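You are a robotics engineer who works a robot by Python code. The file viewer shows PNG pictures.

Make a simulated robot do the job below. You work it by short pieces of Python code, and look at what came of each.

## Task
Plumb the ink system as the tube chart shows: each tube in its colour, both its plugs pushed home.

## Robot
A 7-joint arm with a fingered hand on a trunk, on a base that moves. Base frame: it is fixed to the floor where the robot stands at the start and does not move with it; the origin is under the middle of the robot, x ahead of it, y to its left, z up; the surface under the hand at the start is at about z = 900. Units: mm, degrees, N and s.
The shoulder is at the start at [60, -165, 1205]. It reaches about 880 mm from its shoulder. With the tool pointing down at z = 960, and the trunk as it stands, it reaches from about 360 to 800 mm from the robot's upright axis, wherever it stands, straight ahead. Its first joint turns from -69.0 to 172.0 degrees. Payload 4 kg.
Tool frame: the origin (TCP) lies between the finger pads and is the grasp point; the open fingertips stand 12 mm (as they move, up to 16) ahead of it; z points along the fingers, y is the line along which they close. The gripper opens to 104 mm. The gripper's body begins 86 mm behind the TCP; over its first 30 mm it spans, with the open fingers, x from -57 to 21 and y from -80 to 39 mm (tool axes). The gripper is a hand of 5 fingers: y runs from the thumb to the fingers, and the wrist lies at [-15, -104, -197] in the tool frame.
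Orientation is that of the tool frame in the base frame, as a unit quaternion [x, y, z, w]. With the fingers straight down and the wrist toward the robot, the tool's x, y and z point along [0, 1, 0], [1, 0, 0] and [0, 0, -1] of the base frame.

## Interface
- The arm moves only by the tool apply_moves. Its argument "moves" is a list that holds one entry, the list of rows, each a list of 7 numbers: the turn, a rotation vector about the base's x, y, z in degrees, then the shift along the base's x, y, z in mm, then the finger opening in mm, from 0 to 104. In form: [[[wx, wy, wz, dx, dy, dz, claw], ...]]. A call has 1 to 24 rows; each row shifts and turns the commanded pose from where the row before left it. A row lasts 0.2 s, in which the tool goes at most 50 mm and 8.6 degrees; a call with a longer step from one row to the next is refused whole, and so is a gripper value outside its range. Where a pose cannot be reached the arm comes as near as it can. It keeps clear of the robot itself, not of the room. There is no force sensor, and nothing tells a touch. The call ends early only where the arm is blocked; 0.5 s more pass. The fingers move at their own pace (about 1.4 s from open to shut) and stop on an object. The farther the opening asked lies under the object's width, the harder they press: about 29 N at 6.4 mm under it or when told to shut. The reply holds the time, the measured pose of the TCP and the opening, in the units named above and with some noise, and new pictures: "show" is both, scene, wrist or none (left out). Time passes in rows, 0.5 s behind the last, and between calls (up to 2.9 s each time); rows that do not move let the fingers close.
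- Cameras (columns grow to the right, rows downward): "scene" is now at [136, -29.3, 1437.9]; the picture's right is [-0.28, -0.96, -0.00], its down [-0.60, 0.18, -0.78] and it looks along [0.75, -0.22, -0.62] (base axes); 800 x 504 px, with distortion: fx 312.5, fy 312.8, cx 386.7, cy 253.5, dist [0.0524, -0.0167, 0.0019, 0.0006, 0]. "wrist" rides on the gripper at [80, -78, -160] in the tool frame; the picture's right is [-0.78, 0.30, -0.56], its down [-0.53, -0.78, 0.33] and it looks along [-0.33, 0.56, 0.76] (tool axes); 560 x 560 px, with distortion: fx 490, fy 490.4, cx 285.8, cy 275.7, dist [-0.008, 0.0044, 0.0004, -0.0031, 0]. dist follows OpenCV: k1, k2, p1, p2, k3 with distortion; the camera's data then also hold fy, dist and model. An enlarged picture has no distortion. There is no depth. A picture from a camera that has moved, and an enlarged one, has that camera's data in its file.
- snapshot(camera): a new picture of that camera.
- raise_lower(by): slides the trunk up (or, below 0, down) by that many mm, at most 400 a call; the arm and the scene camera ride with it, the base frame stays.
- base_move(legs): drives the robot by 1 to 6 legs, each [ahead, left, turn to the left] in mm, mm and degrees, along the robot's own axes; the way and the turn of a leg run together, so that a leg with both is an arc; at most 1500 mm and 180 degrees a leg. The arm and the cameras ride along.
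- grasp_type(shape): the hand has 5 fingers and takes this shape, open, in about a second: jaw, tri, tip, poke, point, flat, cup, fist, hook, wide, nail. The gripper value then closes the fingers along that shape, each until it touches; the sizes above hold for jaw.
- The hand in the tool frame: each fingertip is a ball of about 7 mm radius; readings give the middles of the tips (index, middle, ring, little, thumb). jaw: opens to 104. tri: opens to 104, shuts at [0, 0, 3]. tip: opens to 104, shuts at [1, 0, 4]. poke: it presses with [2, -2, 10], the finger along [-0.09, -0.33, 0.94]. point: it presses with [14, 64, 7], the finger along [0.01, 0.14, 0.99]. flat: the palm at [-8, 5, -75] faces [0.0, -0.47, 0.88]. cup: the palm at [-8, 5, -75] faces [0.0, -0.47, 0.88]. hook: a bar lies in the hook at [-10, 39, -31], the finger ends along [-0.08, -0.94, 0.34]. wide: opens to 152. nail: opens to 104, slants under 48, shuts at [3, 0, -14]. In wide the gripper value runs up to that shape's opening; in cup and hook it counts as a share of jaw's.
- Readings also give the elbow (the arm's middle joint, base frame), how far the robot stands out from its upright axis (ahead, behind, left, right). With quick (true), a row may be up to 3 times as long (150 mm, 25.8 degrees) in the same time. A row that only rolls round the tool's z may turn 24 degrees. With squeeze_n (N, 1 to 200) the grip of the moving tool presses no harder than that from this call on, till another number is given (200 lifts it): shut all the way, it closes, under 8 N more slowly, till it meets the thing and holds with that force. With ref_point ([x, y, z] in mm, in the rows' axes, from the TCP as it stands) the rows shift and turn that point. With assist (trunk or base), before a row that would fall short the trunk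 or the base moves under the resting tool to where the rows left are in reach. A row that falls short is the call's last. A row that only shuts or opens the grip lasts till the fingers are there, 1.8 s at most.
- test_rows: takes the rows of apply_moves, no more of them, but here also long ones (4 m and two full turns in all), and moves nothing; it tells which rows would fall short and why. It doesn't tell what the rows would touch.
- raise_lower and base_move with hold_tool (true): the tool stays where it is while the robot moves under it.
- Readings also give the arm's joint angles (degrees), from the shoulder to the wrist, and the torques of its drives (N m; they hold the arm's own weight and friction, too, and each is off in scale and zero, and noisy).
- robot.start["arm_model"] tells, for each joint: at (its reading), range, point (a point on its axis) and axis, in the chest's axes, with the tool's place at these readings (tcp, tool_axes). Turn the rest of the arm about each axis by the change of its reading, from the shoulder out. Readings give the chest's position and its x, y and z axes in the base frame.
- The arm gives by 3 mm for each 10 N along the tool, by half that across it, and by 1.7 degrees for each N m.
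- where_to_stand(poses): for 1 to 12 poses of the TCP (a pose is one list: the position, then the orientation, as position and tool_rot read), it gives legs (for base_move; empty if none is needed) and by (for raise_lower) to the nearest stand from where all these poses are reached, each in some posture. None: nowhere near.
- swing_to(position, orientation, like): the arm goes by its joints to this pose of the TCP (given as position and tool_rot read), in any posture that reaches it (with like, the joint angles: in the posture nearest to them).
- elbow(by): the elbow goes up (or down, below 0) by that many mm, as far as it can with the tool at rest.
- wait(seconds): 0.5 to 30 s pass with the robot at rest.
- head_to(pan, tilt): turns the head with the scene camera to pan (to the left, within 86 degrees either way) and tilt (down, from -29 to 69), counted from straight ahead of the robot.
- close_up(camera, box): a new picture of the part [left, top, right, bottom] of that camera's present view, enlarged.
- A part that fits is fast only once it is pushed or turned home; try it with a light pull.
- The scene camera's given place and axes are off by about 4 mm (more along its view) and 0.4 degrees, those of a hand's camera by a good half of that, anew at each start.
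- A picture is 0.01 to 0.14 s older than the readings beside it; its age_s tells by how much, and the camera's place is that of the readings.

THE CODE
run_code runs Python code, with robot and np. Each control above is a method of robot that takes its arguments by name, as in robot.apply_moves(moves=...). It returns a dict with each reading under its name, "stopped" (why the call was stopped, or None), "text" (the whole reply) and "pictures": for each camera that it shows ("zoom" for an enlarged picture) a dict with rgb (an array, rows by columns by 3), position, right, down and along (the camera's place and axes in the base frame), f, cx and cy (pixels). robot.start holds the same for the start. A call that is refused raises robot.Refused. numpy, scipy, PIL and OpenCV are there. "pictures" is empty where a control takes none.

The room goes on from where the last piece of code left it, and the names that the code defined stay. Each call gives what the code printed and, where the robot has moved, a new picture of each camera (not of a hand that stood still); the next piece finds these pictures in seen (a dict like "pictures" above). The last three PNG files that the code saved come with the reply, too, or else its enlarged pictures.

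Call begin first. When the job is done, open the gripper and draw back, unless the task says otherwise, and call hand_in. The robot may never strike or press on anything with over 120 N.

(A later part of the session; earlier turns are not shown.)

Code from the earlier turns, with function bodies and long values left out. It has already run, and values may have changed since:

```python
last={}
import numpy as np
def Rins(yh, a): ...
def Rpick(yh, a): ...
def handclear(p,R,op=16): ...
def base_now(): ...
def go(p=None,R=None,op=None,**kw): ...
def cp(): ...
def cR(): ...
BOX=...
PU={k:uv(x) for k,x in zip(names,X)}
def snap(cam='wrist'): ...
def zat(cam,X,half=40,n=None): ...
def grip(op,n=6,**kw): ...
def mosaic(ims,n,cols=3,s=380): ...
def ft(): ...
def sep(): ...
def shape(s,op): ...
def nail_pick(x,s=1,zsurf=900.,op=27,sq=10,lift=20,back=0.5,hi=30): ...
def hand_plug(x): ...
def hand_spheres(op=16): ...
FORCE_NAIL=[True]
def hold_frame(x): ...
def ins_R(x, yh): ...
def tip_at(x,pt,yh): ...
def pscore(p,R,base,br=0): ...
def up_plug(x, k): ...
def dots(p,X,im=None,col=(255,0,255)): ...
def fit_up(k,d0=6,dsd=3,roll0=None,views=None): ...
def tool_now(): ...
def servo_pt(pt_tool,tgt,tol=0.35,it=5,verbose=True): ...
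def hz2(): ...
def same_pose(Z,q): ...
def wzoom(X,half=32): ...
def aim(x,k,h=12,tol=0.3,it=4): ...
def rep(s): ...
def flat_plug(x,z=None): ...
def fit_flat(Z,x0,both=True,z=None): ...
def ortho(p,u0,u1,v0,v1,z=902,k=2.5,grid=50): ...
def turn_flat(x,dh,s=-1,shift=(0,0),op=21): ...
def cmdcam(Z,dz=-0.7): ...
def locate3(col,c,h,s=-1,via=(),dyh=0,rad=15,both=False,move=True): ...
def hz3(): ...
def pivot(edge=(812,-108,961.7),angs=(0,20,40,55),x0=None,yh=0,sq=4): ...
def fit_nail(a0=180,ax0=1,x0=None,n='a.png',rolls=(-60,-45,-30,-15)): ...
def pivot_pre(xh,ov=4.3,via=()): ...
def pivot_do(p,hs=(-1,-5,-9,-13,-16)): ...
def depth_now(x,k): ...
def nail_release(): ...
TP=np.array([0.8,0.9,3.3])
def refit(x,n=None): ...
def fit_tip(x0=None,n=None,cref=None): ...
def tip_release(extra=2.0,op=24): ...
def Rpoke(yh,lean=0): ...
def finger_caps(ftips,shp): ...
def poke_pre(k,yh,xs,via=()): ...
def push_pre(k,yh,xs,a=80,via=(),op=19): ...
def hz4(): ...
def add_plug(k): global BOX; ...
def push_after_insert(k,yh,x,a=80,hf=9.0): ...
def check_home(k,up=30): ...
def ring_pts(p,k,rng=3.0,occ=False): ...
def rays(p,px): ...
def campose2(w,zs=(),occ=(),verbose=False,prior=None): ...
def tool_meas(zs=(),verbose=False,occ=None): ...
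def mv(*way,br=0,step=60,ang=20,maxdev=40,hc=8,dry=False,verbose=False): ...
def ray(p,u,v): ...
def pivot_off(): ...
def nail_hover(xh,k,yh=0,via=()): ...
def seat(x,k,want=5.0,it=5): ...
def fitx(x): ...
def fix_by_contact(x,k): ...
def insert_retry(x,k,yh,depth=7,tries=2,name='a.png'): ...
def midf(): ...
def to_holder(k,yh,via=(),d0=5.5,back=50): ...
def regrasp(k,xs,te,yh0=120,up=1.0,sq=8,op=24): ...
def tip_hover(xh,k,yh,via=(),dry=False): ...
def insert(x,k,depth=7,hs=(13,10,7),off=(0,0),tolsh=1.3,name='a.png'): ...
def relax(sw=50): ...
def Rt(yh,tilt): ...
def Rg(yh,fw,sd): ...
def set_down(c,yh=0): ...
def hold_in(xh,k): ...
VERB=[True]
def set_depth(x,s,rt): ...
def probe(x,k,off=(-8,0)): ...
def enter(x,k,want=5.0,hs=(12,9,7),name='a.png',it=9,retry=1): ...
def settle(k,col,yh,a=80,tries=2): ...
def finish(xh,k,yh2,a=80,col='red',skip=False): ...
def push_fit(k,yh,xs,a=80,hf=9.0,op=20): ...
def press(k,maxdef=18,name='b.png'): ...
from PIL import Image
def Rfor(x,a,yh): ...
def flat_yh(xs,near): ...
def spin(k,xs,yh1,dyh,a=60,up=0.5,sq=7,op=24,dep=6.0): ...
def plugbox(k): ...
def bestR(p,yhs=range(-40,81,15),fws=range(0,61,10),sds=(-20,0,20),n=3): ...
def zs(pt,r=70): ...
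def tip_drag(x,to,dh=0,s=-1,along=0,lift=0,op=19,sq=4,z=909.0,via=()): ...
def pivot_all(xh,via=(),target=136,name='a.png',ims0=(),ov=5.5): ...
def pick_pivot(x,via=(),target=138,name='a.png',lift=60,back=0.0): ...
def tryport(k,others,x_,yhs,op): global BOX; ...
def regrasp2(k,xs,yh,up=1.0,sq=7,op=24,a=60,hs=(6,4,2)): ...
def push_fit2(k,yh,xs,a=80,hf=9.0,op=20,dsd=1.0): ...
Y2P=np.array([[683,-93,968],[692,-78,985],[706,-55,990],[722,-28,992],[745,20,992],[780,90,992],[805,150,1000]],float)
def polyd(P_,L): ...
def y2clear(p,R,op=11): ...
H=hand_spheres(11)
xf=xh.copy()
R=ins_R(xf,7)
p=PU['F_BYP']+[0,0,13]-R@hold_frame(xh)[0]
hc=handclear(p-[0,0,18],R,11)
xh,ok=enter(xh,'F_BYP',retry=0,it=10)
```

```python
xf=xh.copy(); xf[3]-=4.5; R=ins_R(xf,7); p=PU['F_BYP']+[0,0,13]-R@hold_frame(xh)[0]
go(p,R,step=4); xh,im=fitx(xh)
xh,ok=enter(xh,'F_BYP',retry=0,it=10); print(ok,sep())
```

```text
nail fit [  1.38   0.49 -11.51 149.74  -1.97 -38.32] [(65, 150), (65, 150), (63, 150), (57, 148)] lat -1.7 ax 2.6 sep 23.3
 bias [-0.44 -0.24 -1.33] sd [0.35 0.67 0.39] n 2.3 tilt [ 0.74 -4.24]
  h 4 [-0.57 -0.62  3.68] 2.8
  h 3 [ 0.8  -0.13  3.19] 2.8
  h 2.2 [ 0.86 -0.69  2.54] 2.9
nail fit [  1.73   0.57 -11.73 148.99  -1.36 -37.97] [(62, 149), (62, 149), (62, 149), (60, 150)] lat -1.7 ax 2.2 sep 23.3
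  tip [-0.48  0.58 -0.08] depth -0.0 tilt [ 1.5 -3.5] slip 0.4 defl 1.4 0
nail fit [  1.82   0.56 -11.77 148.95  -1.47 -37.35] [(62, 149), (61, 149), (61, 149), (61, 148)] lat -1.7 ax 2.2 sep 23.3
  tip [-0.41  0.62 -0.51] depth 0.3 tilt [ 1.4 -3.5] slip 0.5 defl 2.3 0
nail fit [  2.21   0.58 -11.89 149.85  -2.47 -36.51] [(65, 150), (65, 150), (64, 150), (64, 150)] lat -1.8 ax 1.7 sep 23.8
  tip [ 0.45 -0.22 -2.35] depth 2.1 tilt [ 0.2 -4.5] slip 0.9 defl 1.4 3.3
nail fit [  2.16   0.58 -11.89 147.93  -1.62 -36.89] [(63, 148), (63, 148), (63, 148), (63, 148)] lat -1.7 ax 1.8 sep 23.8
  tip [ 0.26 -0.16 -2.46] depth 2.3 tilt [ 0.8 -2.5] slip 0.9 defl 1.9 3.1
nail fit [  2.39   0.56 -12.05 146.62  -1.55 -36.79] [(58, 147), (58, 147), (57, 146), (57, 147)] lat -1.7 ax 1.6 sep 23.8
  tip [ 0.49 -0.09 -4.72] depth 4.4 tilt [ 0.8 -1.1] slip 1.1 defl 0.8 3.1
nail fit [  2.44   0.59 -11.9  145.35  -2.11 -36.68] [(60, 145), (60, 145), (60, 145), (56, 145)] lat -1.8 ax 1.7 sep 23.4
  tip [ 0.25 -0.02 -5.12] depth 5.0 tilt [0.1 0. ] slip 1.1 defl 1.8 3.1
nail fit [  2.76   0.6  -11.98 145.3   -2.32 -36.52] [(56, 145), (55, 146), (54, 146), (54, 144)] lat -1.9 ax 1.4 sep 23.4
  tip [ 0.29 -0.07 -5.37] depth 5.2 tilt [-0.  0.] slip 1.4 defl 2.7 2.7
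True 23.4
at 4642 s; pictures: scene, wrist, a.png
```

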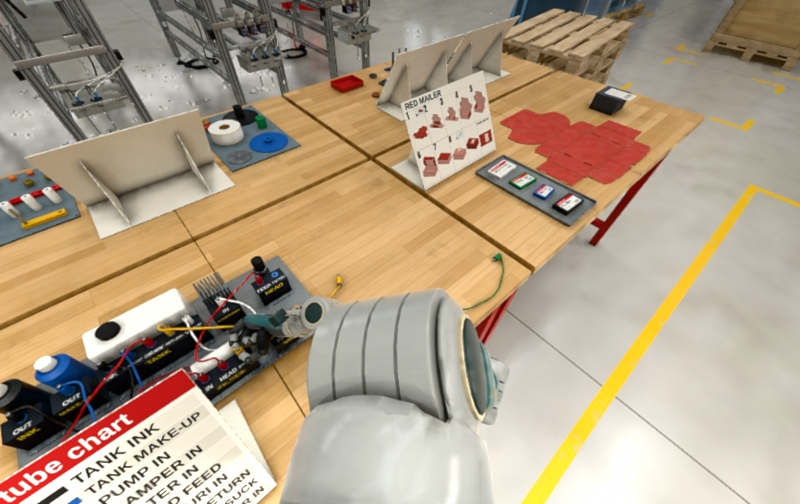

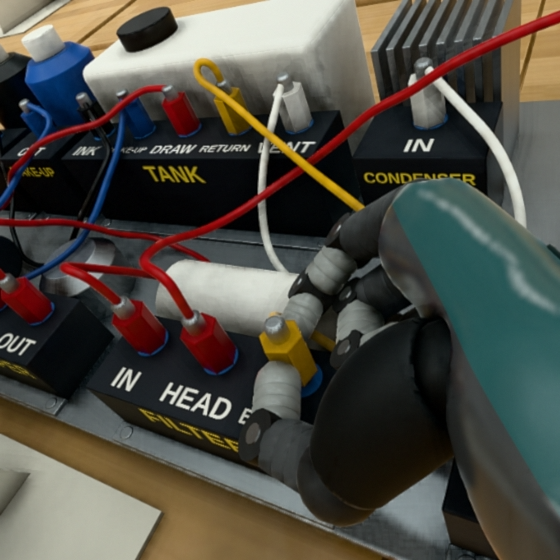

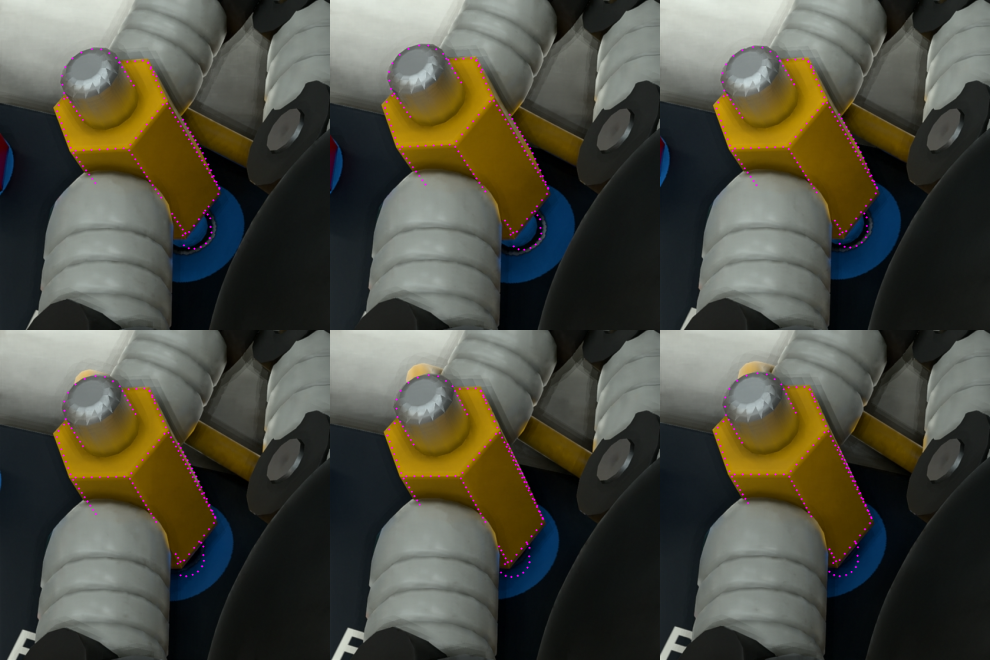

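```python
go(cp()+[0,0,1.5]); grip(17,5); grip(24,4); go(cp()+[0,-12,12],step=5); go(cp()+[0,-15,55],step=15)
shape('tip',21); FORCE_NAIL[0]=False
R=Rins(40,70); mv(([670,30,1060.],R))
Image.fromarray(zat('wrist',PU['F_BYP']+[0,0,15],45)['rgb']).save('a.png')
```

```text
plan n 5 cost 68 dev 2 clear 48 minjm 11 qend [-23.  43.  11. 133.  15. -78.  18.]
at 4657 s; pictures: scene, wrist, a.png
```

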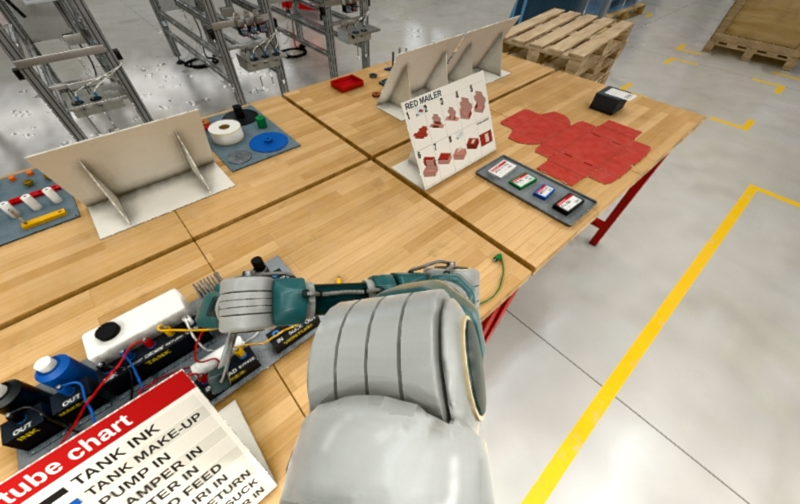

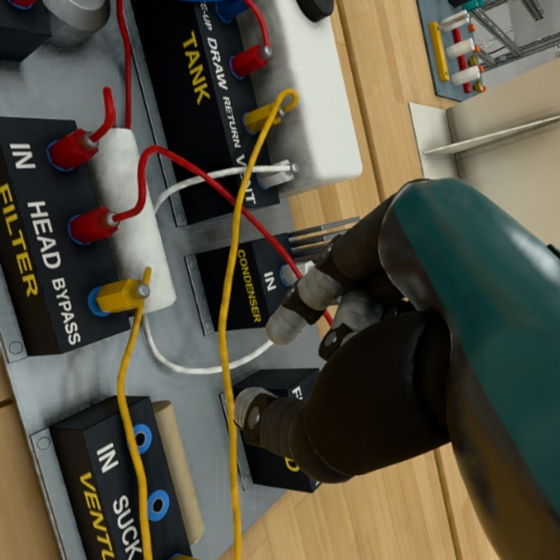

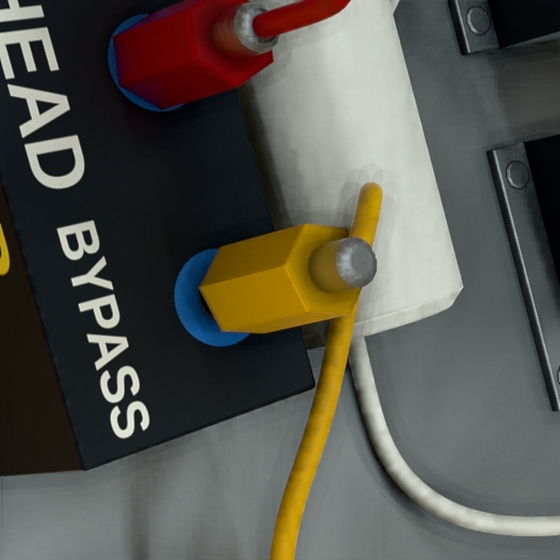

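```python
k='F_BYP'; yh=135; R=Rins(yh,80); VERB[0]=False
print(handclear(PU[k]+[0,0,22]-R@TP,R,14).min(), y2clear(PU[k]+[0,0,22]-R@TP,R,14).min())
mv(([680,50,1070.],Rins(90,78)),(PU[k]+[0,0,85]-R@TP,R)); go(PU[k]+[0,0,50]-R@TP,R,step=6)
print(settle(k,'yellow',yh,80,tries=2))
```

```text
15.124115755177058 35.31108947930671
plan n 6 cost 85 dev 2 clear 53 minjm 13 qend [ -1.  49.   7.  96.  87. -90. -93.]
standing F_BYP [ 0.14  0.01  5.74 -3.97 -2.25 16.86] [71, 70, 70, 69] rings 1.8 tool err [ 1.27 -0.75 -0.13]
 bias [ 1.82 -1.16 -0.34] 3
standing F_BYP [-0.12  0.12  5.82 -1.13 -3.37 16.73] [68, 68, 68, 66] rings 1.7 tool err [ 2.07 -0.75 -0.63]
  ferrule x -0.1 y 1.5
 press sep 17.7 4.2
   -3 [ 1.8  2.1 13.7] 1.7 defl 1.2 F 6.7 17.0
   -5.5 [ 1.2  1.5 13.2] 1.8 defl 3.2 F 4.2 17.0
   -8 [ 0.2  0.5 12.6] 1.9 defl 5.1 F 9.1 17.4
   -10 [-0.1  0.3 12.2] 1.9 defl 6.8 F 10.7 17.4
   -12 [0.  0.1 8.9] 1.6 defl 5.4 F 10.3 17.4
   -14 [0.2 0.4 7.9] 1.5 defl 6.4 F 12.5 17.4
   -16 [0.3 0.6 7.5] 1.6 defl 8.0 F 13.4 18.2
   -18 [0.6 0.8 7.6] 1.5 defl 10.1 F 18.3 16.9
   -20 [0.6 0.7 7.1] 1.7 defl 11.6 F 22.6 16.9
home True
standing F_BYP [-0.05 -0.04 11.04 -0.3  -0.77  7.62] [69, 68, 68, 68] rings 2.0 tool err [ 2.97 -0.31  0.42]
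DONE F_BYP
True
at 4683 s; pictures: scene, wrist, b.png, c.png
```

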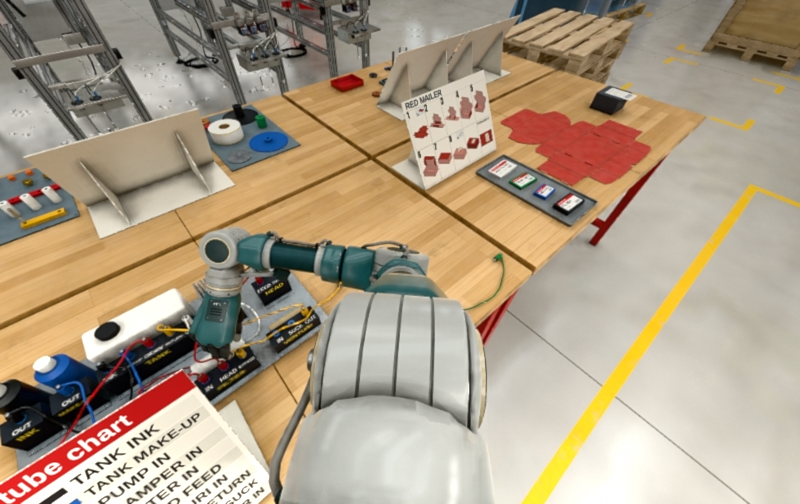

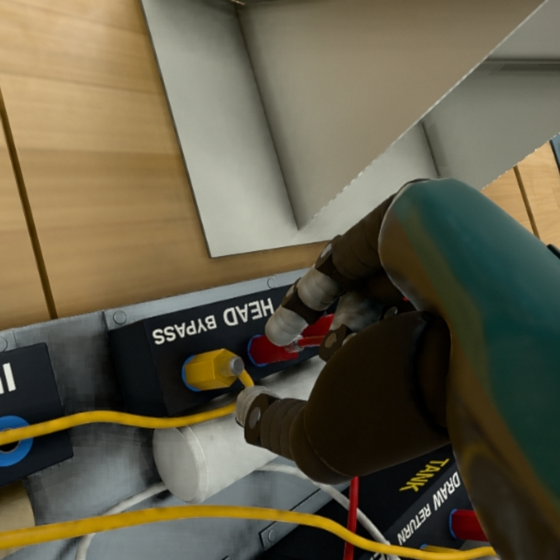

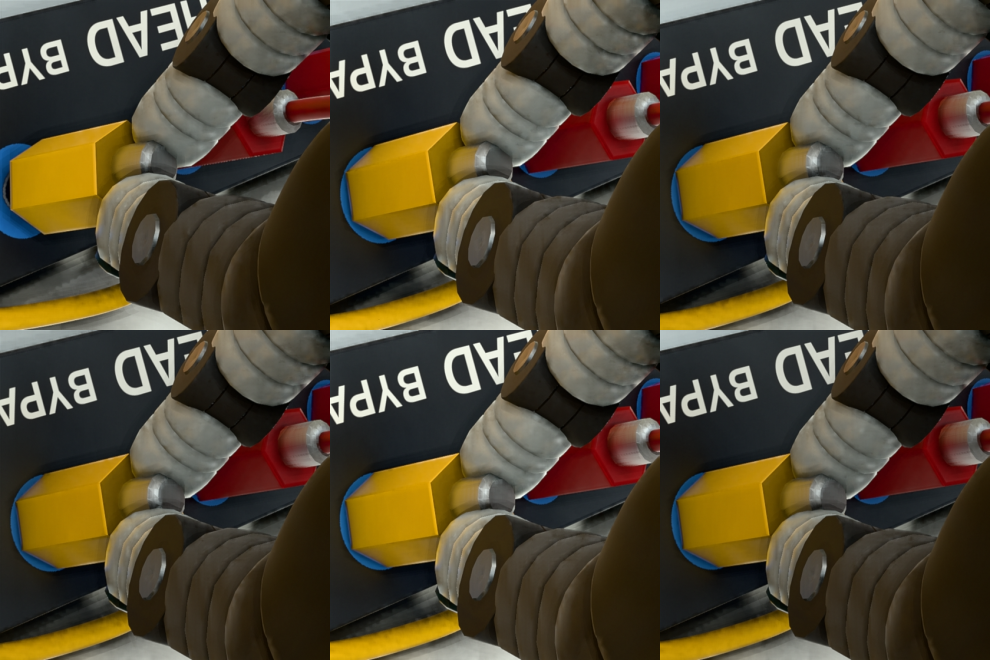

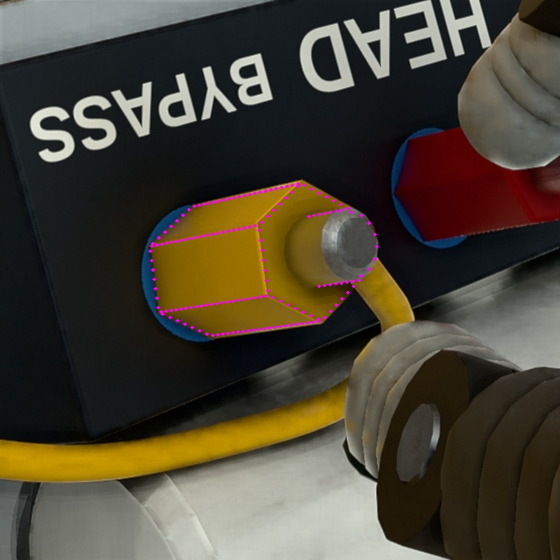

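```python
go(cp()+[0,0,50]); VERB[0]=True
mv(([680,30,1100.],Rins(95,78)),([680,-130,1110.],Rpick(45,0)))
shape('nail',25); FORCE_NAIL[0]=True
Image.fromarray(snap()['rgb']).save('b.png')
mv(([650,-290,1090.],Rpick(30,0)))
Image.fromarray(ortho(snap(),560,860,-340,60,k=2.2)).save('a.png')
```

```text
plan n 6 cost 31 dev 2 clear 67 minjm 23 qend [-32.  31.  61. 121.  67. -85. -24.]
plan n 3 cost 5 dev 1 clear 150 minjm 26 qend [-39.  23.  80. 109.  70. -84. -36.]
at 4698 s; pictures: scene, wrist, b.png, a.png
```

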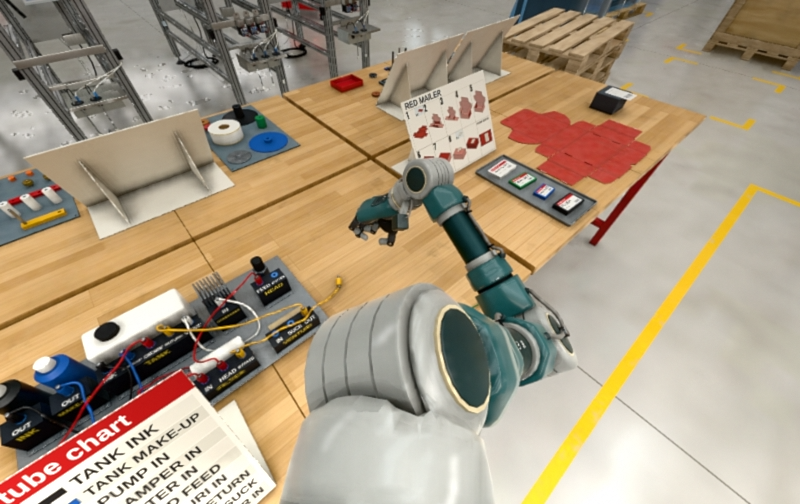

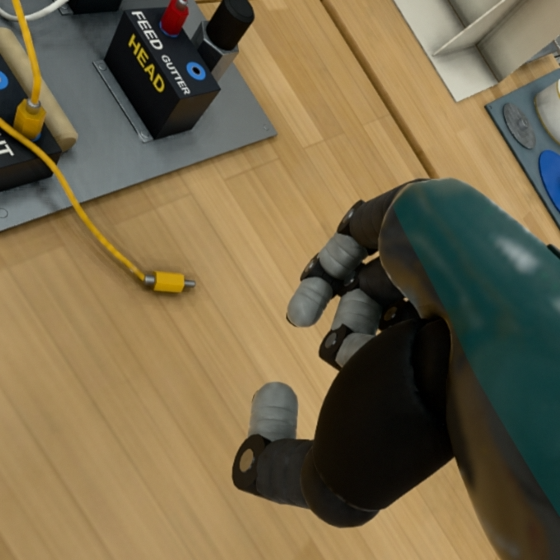

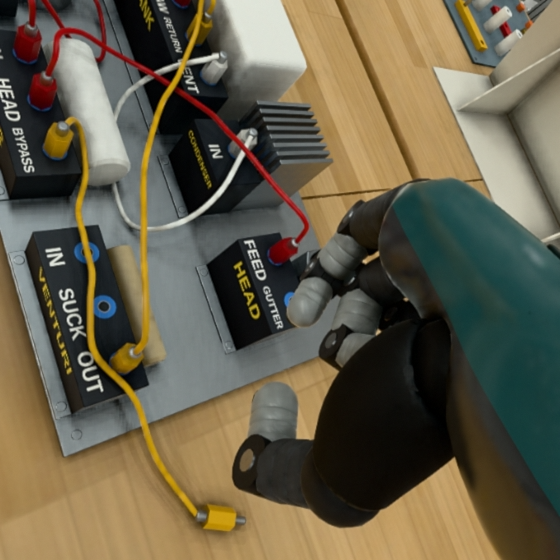

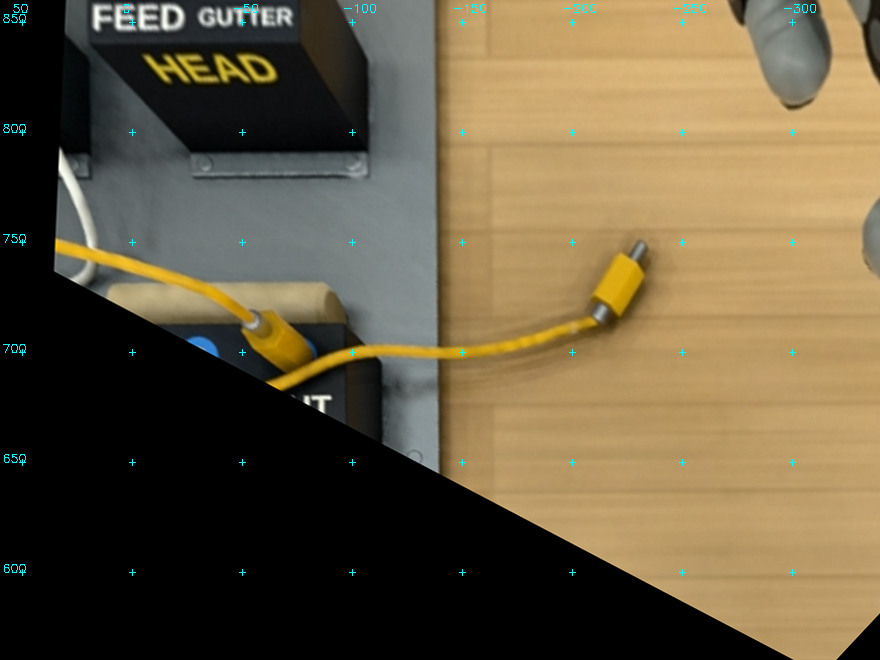

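```python
print(pscore([730,-221,900.],Rpick(61,0),base_now()), handclear(np.array([730,-221,892.]),Rpick(61,0),25).round())
x,im=locate3('yellow',[730,-221],-29,s=-1,both=True); Image.fromarray(im).save('b.png'); print(x); assert abs(x[2]+29)<15
for w in (([690,-180,1100.],Rpick(45,0)),([700,-160,1150.],Rpick(30,0)),([790,-130,1130.],Rpick(10,0))): print(pscore(*w,base_now()))
```

```text
29.999999999999996 [ -1.  -0.  20.  62.  -0.   2.  32.  53.  14.  22.  30.  12.  22.  30.
  62.  67.  69.  95. 127. 129. 149.]
plan n 3 cost 20 dev 2 clear 87 minjm 31 qend [-23.  38.  55.  77.  74. -81. -70.]
flat [ 728.42 -222.87  -31.62] [98, 75]
flat [ 728.87 -221.67  -31.68] [99]
flat [ 728.45 -221.59  -31.6 ] [101]
[ 728.58 -222.04  -31.63]
23.864679943969062
20.61580776075404
28.856955939659496
at 4702 s; pictures: scene, wrist, b.png
```

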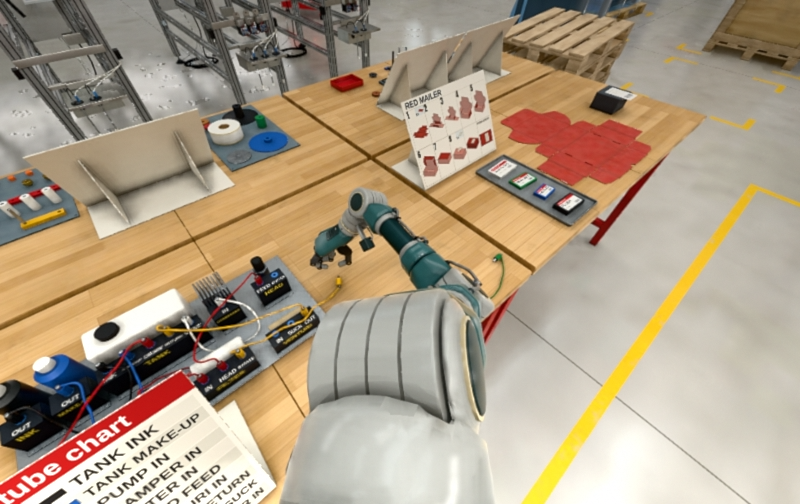

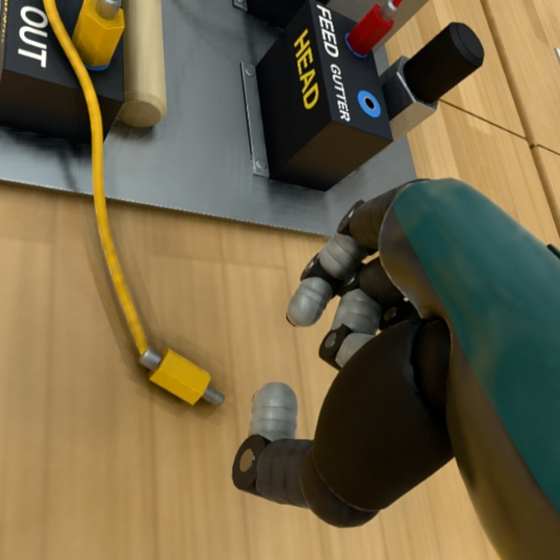

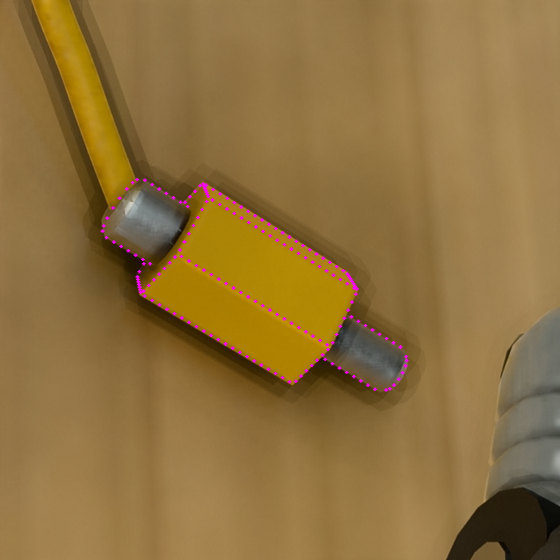

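```python
ok=nail_pick(x,s=-1,back=0.0,lift=40,sq=7,op=25); assert ok
xh,im0=fit_nail(n=None); ax=(hand_plug(xh)[0]-midf())@hand_plug(xh)[1]; Image.fromarray(im0).save('a.png'); assert -3.2<ax<3
mv(([705,-180,1000.],Rpick(45,0)),([695,-150,1080.],Rpick(30,0)),([705,-135,1135.],Rpick(20,0)))
Image.fromarray(zs([700,-40,990],130)).save('b.png'); xh,im0=fit_nail(n=None)
```

```text
nail F 4.3 sep 27.7 -> 22.8 [[4.5, 9.0, -14.0], [3.3, -13.8, -15.2]]
nail fit [  3.36   0.57  -8.56 182.13   1.16 -46.31] [(51, 182), (50, 182), (49, 182), (33, 186), (21, 190), (20, 178)] lat -5.7 ax -0.8 sep 22.8
plan n 5 cost 37 dev 1 clear 49 minjm 19 qend [-27.  32.  59. 125.  49. -89.   2.]
nail fit [  3.73   0.56  -8.83 181.84   0.55 -44.2 ] [(61, 182), (59, 182), (56, 183), (56, 183), (34, 184), (30, 185)] lat -5.4 ax -1.1 sep 23.1
at 4717 s; pictures: scene, wrist, a.png, b.png
```

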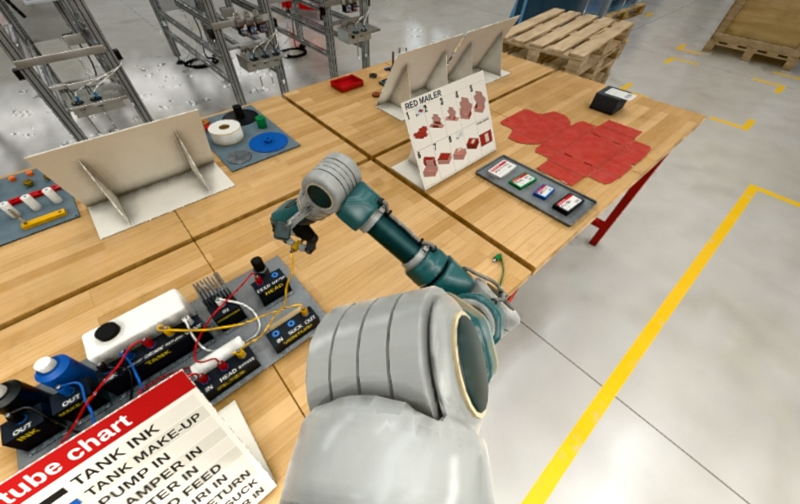

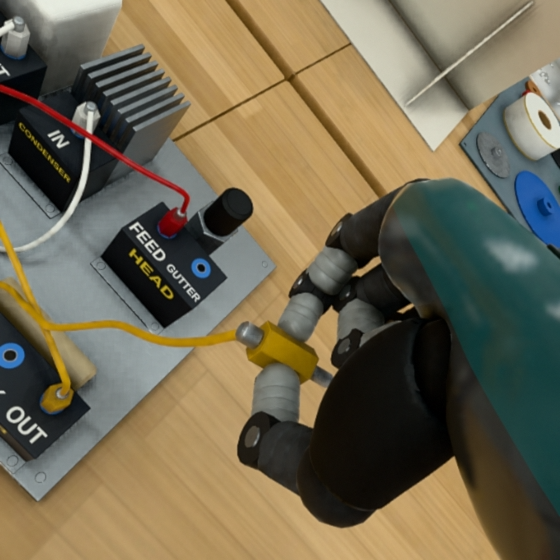

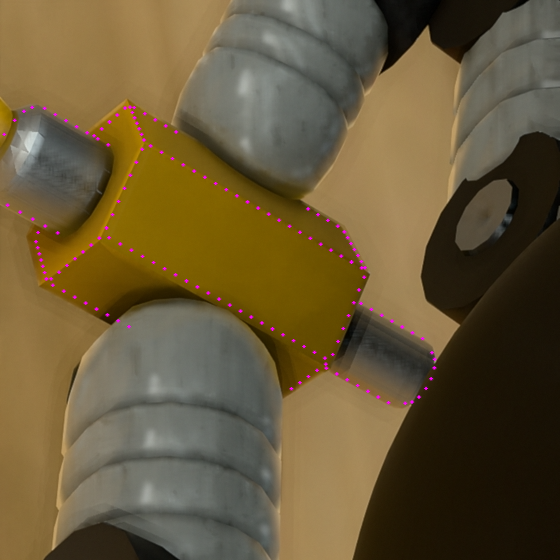

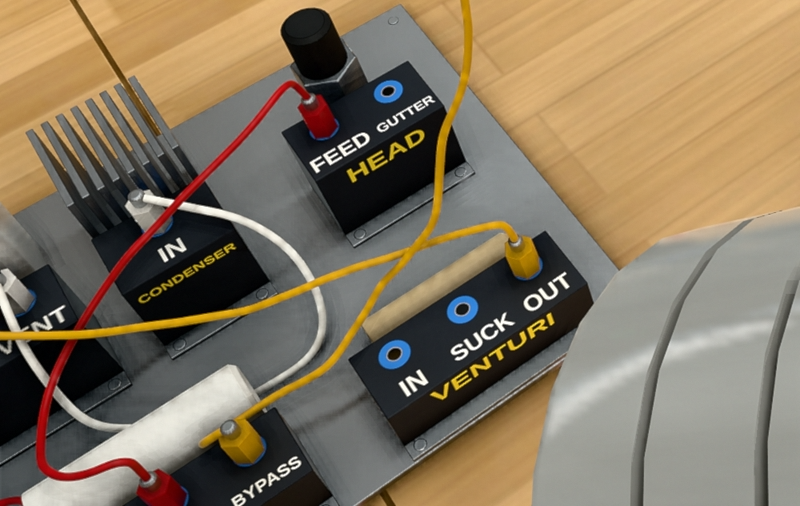

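```python
xh=pivot_all(xh,via=[([790,-130,1110.],Rpick(5,0))],target=137,ims0=[im0]); print(xh,sep())
```

```text
plan n 4 cost 16 dev 1 clear 36 minjm 25 qend [-17.  36.  34.  98.  26. -66.  23.]
nail fit [  4.63   0.62  -9.56 180.92  -1.51 -44.13] [(57, 181), (57, 181), (57, 181), (56, 181), (32, 179), (29, 186)] lat -4.7 ax -1.9 sep 25.0
 bias [ 0.55  0.74 -1.71] 3 L 20.9 D 15.4 h0 4.2
nail fit [  3.12   0.69 -10.12 158.3    0.33 -39.99] [(51, 158), (51, 158), (50, 158), (50, 158), (49, 158), (45, 157)] lat -4.0 ax 1.2 sep 24.4
nail fit [  2.88   0.61 -10.97 149.52  -0.37 -36.79] [(46, 150), (46, 149), (46, 149), (45, 149), (45, 149), (45, 148)] lat -2.9 ax 1.6 sep 24.4
nail fit [  2.32   0.62 -11.14 142.35  -0.79 -36.14] [(42, 142), (42, 142), (41, 142), (40, 142), (35, 140), (30, 144)] lat -2.2 ax 2.3 sep 24.4
nail fit [  3.     0.69 -13.19 134.28   0.92 -25.66] [(32, 134), (32, 134), (32, 134), (31, 133), (30, 134), (27, 133)] lat -0.9 ax 0.7 sep 24.4
nail fit [  2.91   0.61 -11.09 138.68  -0.8  -32.86] [(45, 139), (43, 139), (41, 138), (40, 138), (40, 138), (39, 137)] lat -2.5 ax 2.0 sep 25.5
[  2.91   0.61 -11.09 138.68  -0.8  -32.86] 25.5
at 4734 s; pictures: scene, wrist, a.png
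```

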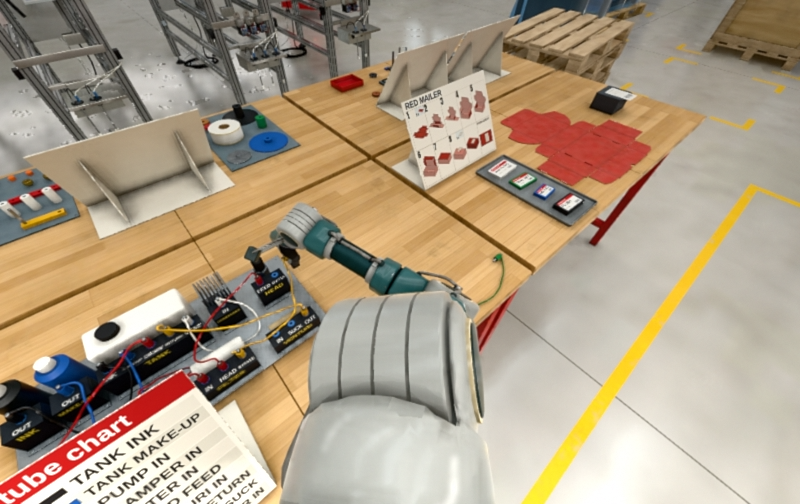

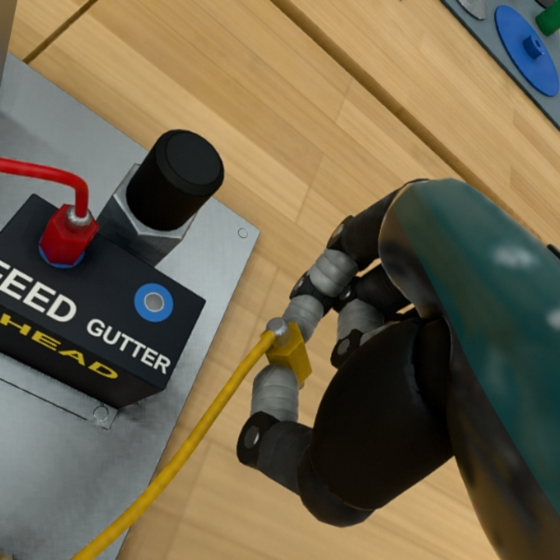

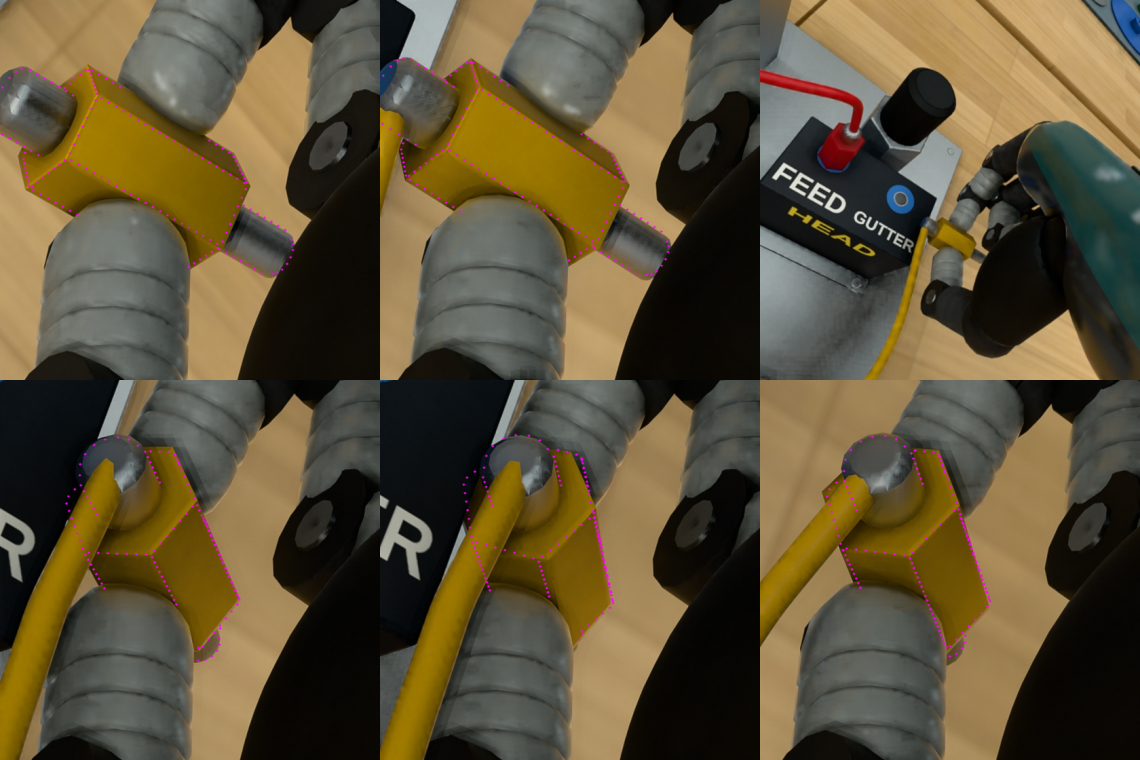

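```python
def y2push(p,R,op=11):
    H=hand_spheres(op); C=H[:,:3]@R.T+p; t=np.linspace(0,len(Y2P)-1,120); D=np.c_[tuple(np.interp(t,range(len(Y2P)),Y2P[:,i]) for i in range(3))]
    d2=((C[:,None,:2]-D[None,:,:2])**2).sum(2); r2=(H[:,3:4]+2)**2; lo=np.where(d2<r2,C[:,2:3]-np.sqrt(np.maximum(r2-d2,0)),2000); return (D[None,:,2]-lo).max()
for yh in (-60,-52,-45,-30,-15,-7,0):
    p,R=tip_at(xh,PU['H_GUT']+[0,0,-6],yh); hc=handclear(p,R,11); hc2=handclear(p+[0,0,2],R,22); print('HG',yh,round(pscore(p,R,base_now())),hc.min().round(1),hc.argmin(),hc2.min().round(1))
for yh in (-30,-15,0,10,20,30,45,60):
    p,R=tip_at(xh,PU['V_IN']+[0,0,-6],yh); hc=handclear(p,R,11); print('VIN',yh,round(pscore(p,R,base_now())),hc.min().round(1),hc.argmin(),'push',round(y2push(p,R)))
FORCE_NAIL[0]=False; sh=last['shape']; last['shape']='tip'
try:
    for yh in range(75,181,15):
        R=Rins(yh,60); p=PU['H_GUT']+[0,0,17.5]-R@TP; hc=handclear(p,R,22); print('tip HG',yh,round(pscore(p,R,base_now())),hc.min().round(1),hc.argmin(),'push',round(y2push(p,R,22)),end='  ||  ')
        for k_ in ('V_IN','V_SUCK'):
            p=PU[k_]+[0,0,17.5]-R@TP; hc=handclear(p,R,17); print(k_,round(pscore(p,R,base_now())),hc.min().round(1),hc.argmin(),'push',round(y2push(p,R,17)),end=' | ')
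        print()
finally: last['shape']=sh; FORCE_NAIL[0]=True
```

```text
HG -60 30 6.8 5 8.7
HG -52 30 7.6 9 9.4
HG -45 30 9.1 9 10.7
HG -30 30 11.6 0 11.7
HG -15 30 8.9 0 7.8
HG -7 30 6.7 1 5.6
HG 0 30 3.5 1 3.5
VIN -30 28 -2.3 13 push 28
VIN -15 28 -2.3 13 push 51
VIN 0 30 -8.6 15 push 50
VIN 10 30 1.5 10 push 50
VIN 20 30 2.6 10 push 50
VIN 30 30 4.2 16 push 52
VIN 45 30 7.6 7 push 51
VIN 60 30 11.6 4 push 52
tip HG 75 30 0.5 1 push -1000  ||  V_IN 27 10.5 0 push -1000 | V_SUCK 28 6.0 5 push -1000 | 
tip HG 90 30 1.5 1 push -1000  ||  V_IN 30 10.5 0 push -1000 | V_SUCK 30 -1.3 5 push -1000 | 
tip HG 105 30 5.7 1 push -1000  ||  V_IN 30 10.5 0 push -111 | V_SUCK 30 -4.0 5 push 31 | 
tip HG 120 30 11.3 0 push -1000  ||  V_IN 30 10.5 0 push -58 | V_SUCK 30 -2.5 5 push 36 | 
tip HG 135 26 11.3 0 push -1000  ||  V_IN 30 10.5 0 push -5 | V_SUCK 30 4.4 5 push 38 | 
tip HG 150 12 10.1 4 push -1000  ||  V_IN 29 10.5 0 push 2 | V_SUCK 26 10.5 0 push 40 | 
tip HG 165 -2 5.4 4 push -1000  ||  V_IN 20 10.5 0 push 23 | V_SUCK 16 10.5 0 push 40 | 
tip HG 180 -99 0.5 4 push -1000  ||  V_IN 10 10.5 0 push 4 | V_SUCK 6 10.5 0 push 39 |
at 4734 s; pictures: none, as the robot has not moved
```

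```python
BOXS=BOX.copy(); BOX=np.vstack([BOXS,plugbox('V_IN')])
try:
    for yh in (15,22,30,38,45):
        p,R=tip_at(xh,PU['V_SUCK']+[0,0,-6],yh); hc=handclear(p,R,11); print('nail',yh,round(pscore(p,R,base_now())),hc.min().round(1),hc.argmin(),'push',round(y2push(p,R)))
    FORCE_NAIL[0]=False; sh=last['shape']; last['shape']='tip'
    for yh in range(-15,181,15):
        s='%4d '%yh
        for a in (60,70,80):
            R=Rins(yh,a); p=PU['V_SUCK']+[0,0,18]-R@TP; hc=handclear(p,R,17); s+=' | a%d %3d %5.1f(%d) push %d'%(a,pscore(p,R,base_now()),hc.min(),hc.argmin(),max(y2push(p,R,17),-9))
        print(s)
finally: last['shape']=sh; FORCE_NAIL[0]=True; BOX=BOXS
```

```text
nail 15 30 -5.6 9 push 42
nail 22 30 -1.2 9 push 42
nail 30 30 2.2 6 push 41
nail 38 30 -0.7 6 push 38
nail 45 30 -1.2 6 push 41
 -15  | a60   7   3.8(18) push 38 | a70  22  11.4(0) push 38 | a80  26  11.4(0) push 38
   0  | a60  18  -7.6(19) push 35 | a70  26  11.5(0) push 35 | a80  24  11.5(0) push 35
  15  | a60  25  11.3(0) push 10 | a70  24  11.4(0) push 11 | a80  24  11.4(0) push 28
  30  | a60  23  10.4(2) push -5 | a70  23  11.2(0) push 8 | a80  25  11.2(0) push 11
  45  | a60  23   5.7(1) push -9 | a70  24   7.5(1) push -3 | a80  28   9.4(1) push 7
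  60  | a60  24   3.3(1) push -9 | a70  27   4.6(1) push -8 | a80  29   5.8(1) push 0
  75  | a60  28   3.0(1) push -9 | a70  29   3.7(5) push -9 | a80  29   1.5(5) push -2
  90  | a60  29  -1.2(5) push -9 | a70  29  -2.0(5) push 6 | a80  29  -1.9(5) push 12
 105  | a60  29  -3.8(5) push 30 | a70  29  -2.6(5) push 31 | a80  29  -1.5(5) push 32
 120  | a60  29  -2.3(5) push 35 | a70  29   0.5(5) push 36 | a80  29   3.5(5) push 36
 135  | a60  29   4.5(5) push 37 | a70  29   7.6(5) push 38 | a80  29  10.8(5) push 38
 150  | a60  26  11.0(0) push 39 | a70  29  11.1(0) push 39 | a80  29  11.1(0) push 39
 165  | a60  16  11.0(0) push 39 | a70  23  11.1(0) push 39 | a80  28  11.1(0) push 39
 180  | a60   5  11.0(0) push 38 | a70  13  11.1(0) push 38 | a80  21  11.1(0) push 38
at 4734 s; pictures: none, as the robot has not moved
```

```python
xh,im=nail_hover(xh,'H_GUT',yh=-10); Image.fromarray(im).save('a.png'); print(xh,sep())
```

```text
score 30 clear 8.0
plan n 4 cost 17 dev 2 clear 20 minjm 46 qend [-13.  23.  50.  89.  65. -53.  12.]
nail fit [  2.78   0.61 -10.94 139.92  -2.43 -33.08] [(46, 140), (43, 139), (43, 138), (41, 140)] lat -2.6 ax 2.2 sep 25.1
[  2.78   0.61 -10.94 139.92  -2.43 -33.08] 25.1
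at 4740 s; pictures: scene, wrist, a.png
```

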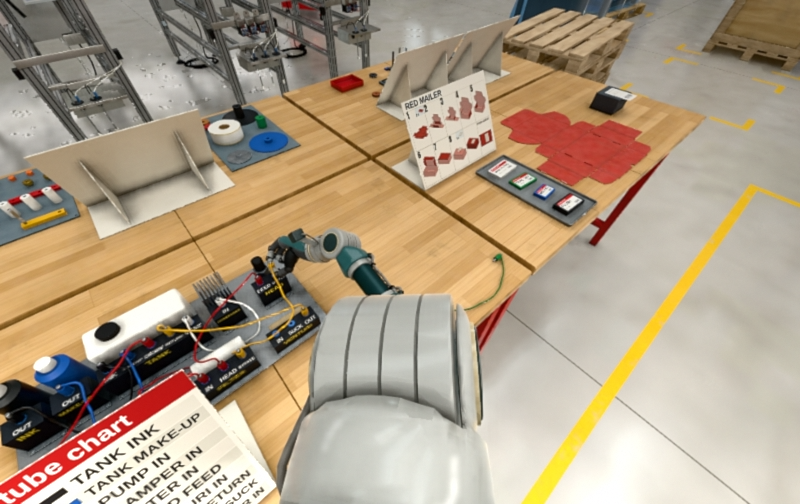

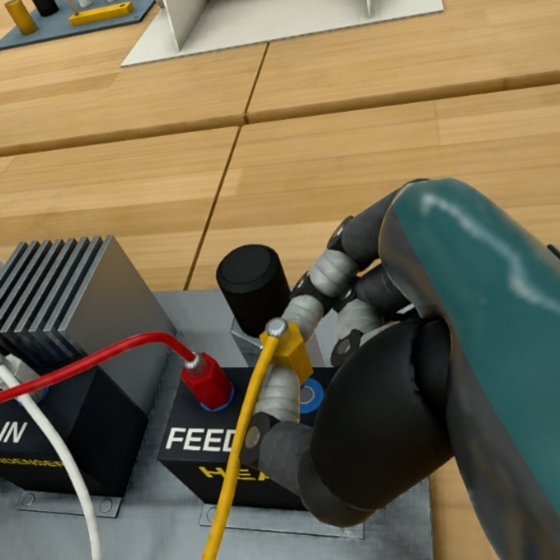

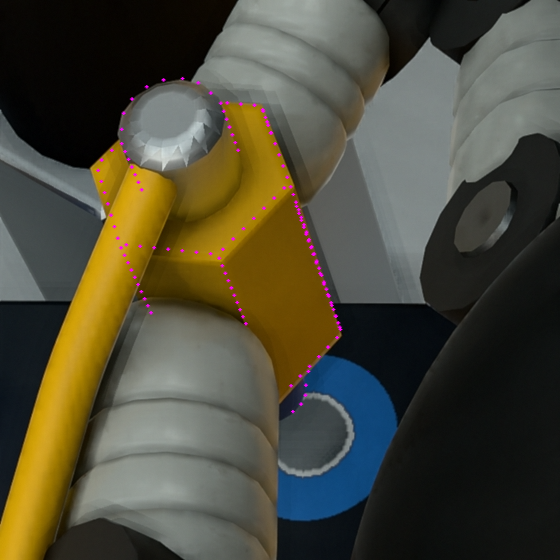

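```python
ims=[];C=[]
for d_ in ([0,0,0,0,0,0],[0,-0.6,0.3,-3,0,0],[-0.4,-0.5,0.5,0,2,-4],[0.3,0,0,-4,-2,3]):
    x2,im=fit_nail(x0=xh+np.array(d_),n=None); C.append(x2); ims.append(im); print('  tip',hold_frame(x2)[0])
mosaic(ims,'a.png',s=450)
```

```text
nail fit [  2.74   0.69 -10.92 139.97  -2.14 -33.07] [(46, 140), (45, 139), (43, 139), (39, 138)] lat -2.6 ax 2.2 sep 25.1
  tip [-14.67  -0.16   3.7 ]
nail fit [  2.64   0.59 -10.9  140.33  -2.75 -33.29] [(45, 140), (44, 139), (44, 139), (42, 139)] lat -2.5 ax 2.3 sep 25.1
  tip [-14.85  -0.51   3.61]
nail fit [  2.79   0.61 -11.   139.73  -2.14 -33.14] [(46, 140), (44, 139), (44, 139), (34, 143)] lat -2.5 ax 2.1 sep 25.1
  tip [-14.56  -0.24   3.7 ]
nail fit [  2.79   0.62 -11.04 139.96  -2.15 -33.06] [(47, 140), (47, 140), (44, 139), (39, 138)] lat -2.5 ax 2.1 sep 25.1
  tip [-14.61  -0.23   3.59]
at 4740 s; pictures: a.png
```

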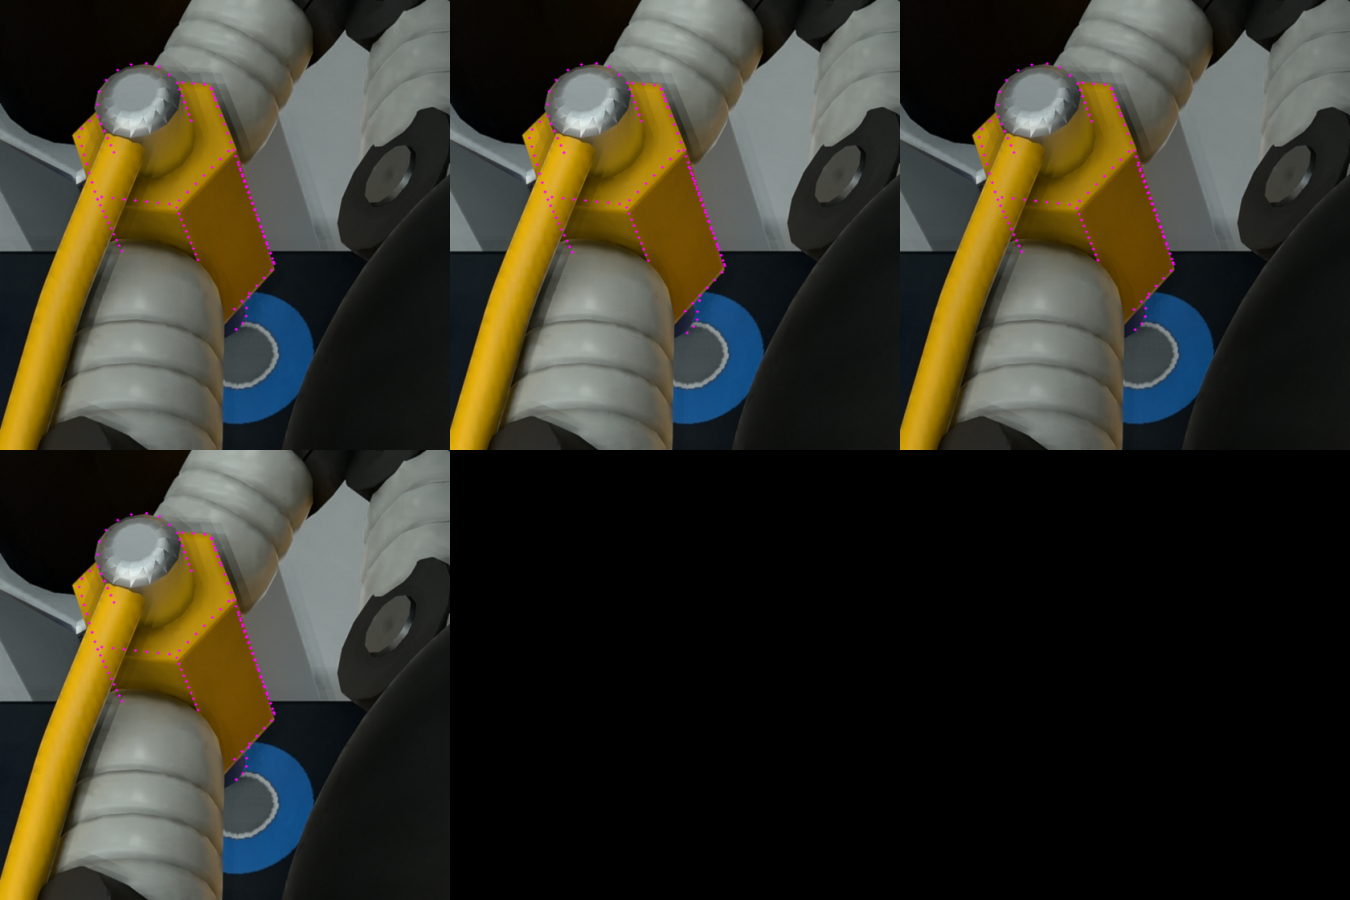

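```python
print(ft(),midf()); xh=C[3]
xh=probe(xh,'H_GUT',off=(-9,0)); print(xh); xh,im=fitx(xh); Image.fromarray(im).save('a.png')
```

```text
[[2.8, 11.3, -13.2], [2.8, -13.8, -14.6]] [  2.8   0.2 -14.3]
nail fit [  2.82   0.6  -11.   139.65  -1.96 -33.21] [(46, 140), (45, 140), (40, 137), (40, 137)] lat -2.5 ax 2.1 sep 25.1
  probe 2.5 2.9 1.2
nail fit [  2.77   0.61 -11.03 139.62  -2.01 -33.07] [(46, 140), (46, 140), (46, 140), (46, 140)] lat -2.5 ax 2.1 sep 25.1
  probe 1.5 2.1 1.3
nail fit [  2.65   0.63 -10.84 139.77  -2.41 -32.9 ] [(48, 140), (48, 140), (48, 140), (48, 140)] lat -2.5 ax 2.4 sep 25.1
  probe 0.5 0.9 1.4
nail fit [  2.67   0.69 -10.84 139.72  -2.19 -33.03] [(46, 140), (45, 140), (45, 140), (36, 137)] lat -2.6 ax 2.3 sep 25.1
  probe -0.5 -0.1 1.4
nail fit [  2.91   0.6  -11.11 140.36  -2.96 -32.64] [(47, 140), (45, 139), (44, 139), (41, 138)] lat -2.5 ax 2.0 sep 24.6
  probe -1.5 -0.0 1.3
nail fit [  3.28   0.7  -11.36 140.22  -2.4  -32.57] [(43, 140), (43, 140), (42, 139), (41, 139)] lat -2.6 ax 1.5 sep 23.8
  probe -2.5 0.1 1.3
  s 0.1
[  3.24   0.73 -11.3  140.22  -2.4  -32.57]
nail fit [  2.52   0.63 -11.13 139.13  -1.42 -32.78] [(45, 139), (44, 139), (44, 139), (44, 139)] lat -2.2 ax 2.3 sep 23.8
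at 4746 s; pictures: scene, wrist, a.png
```

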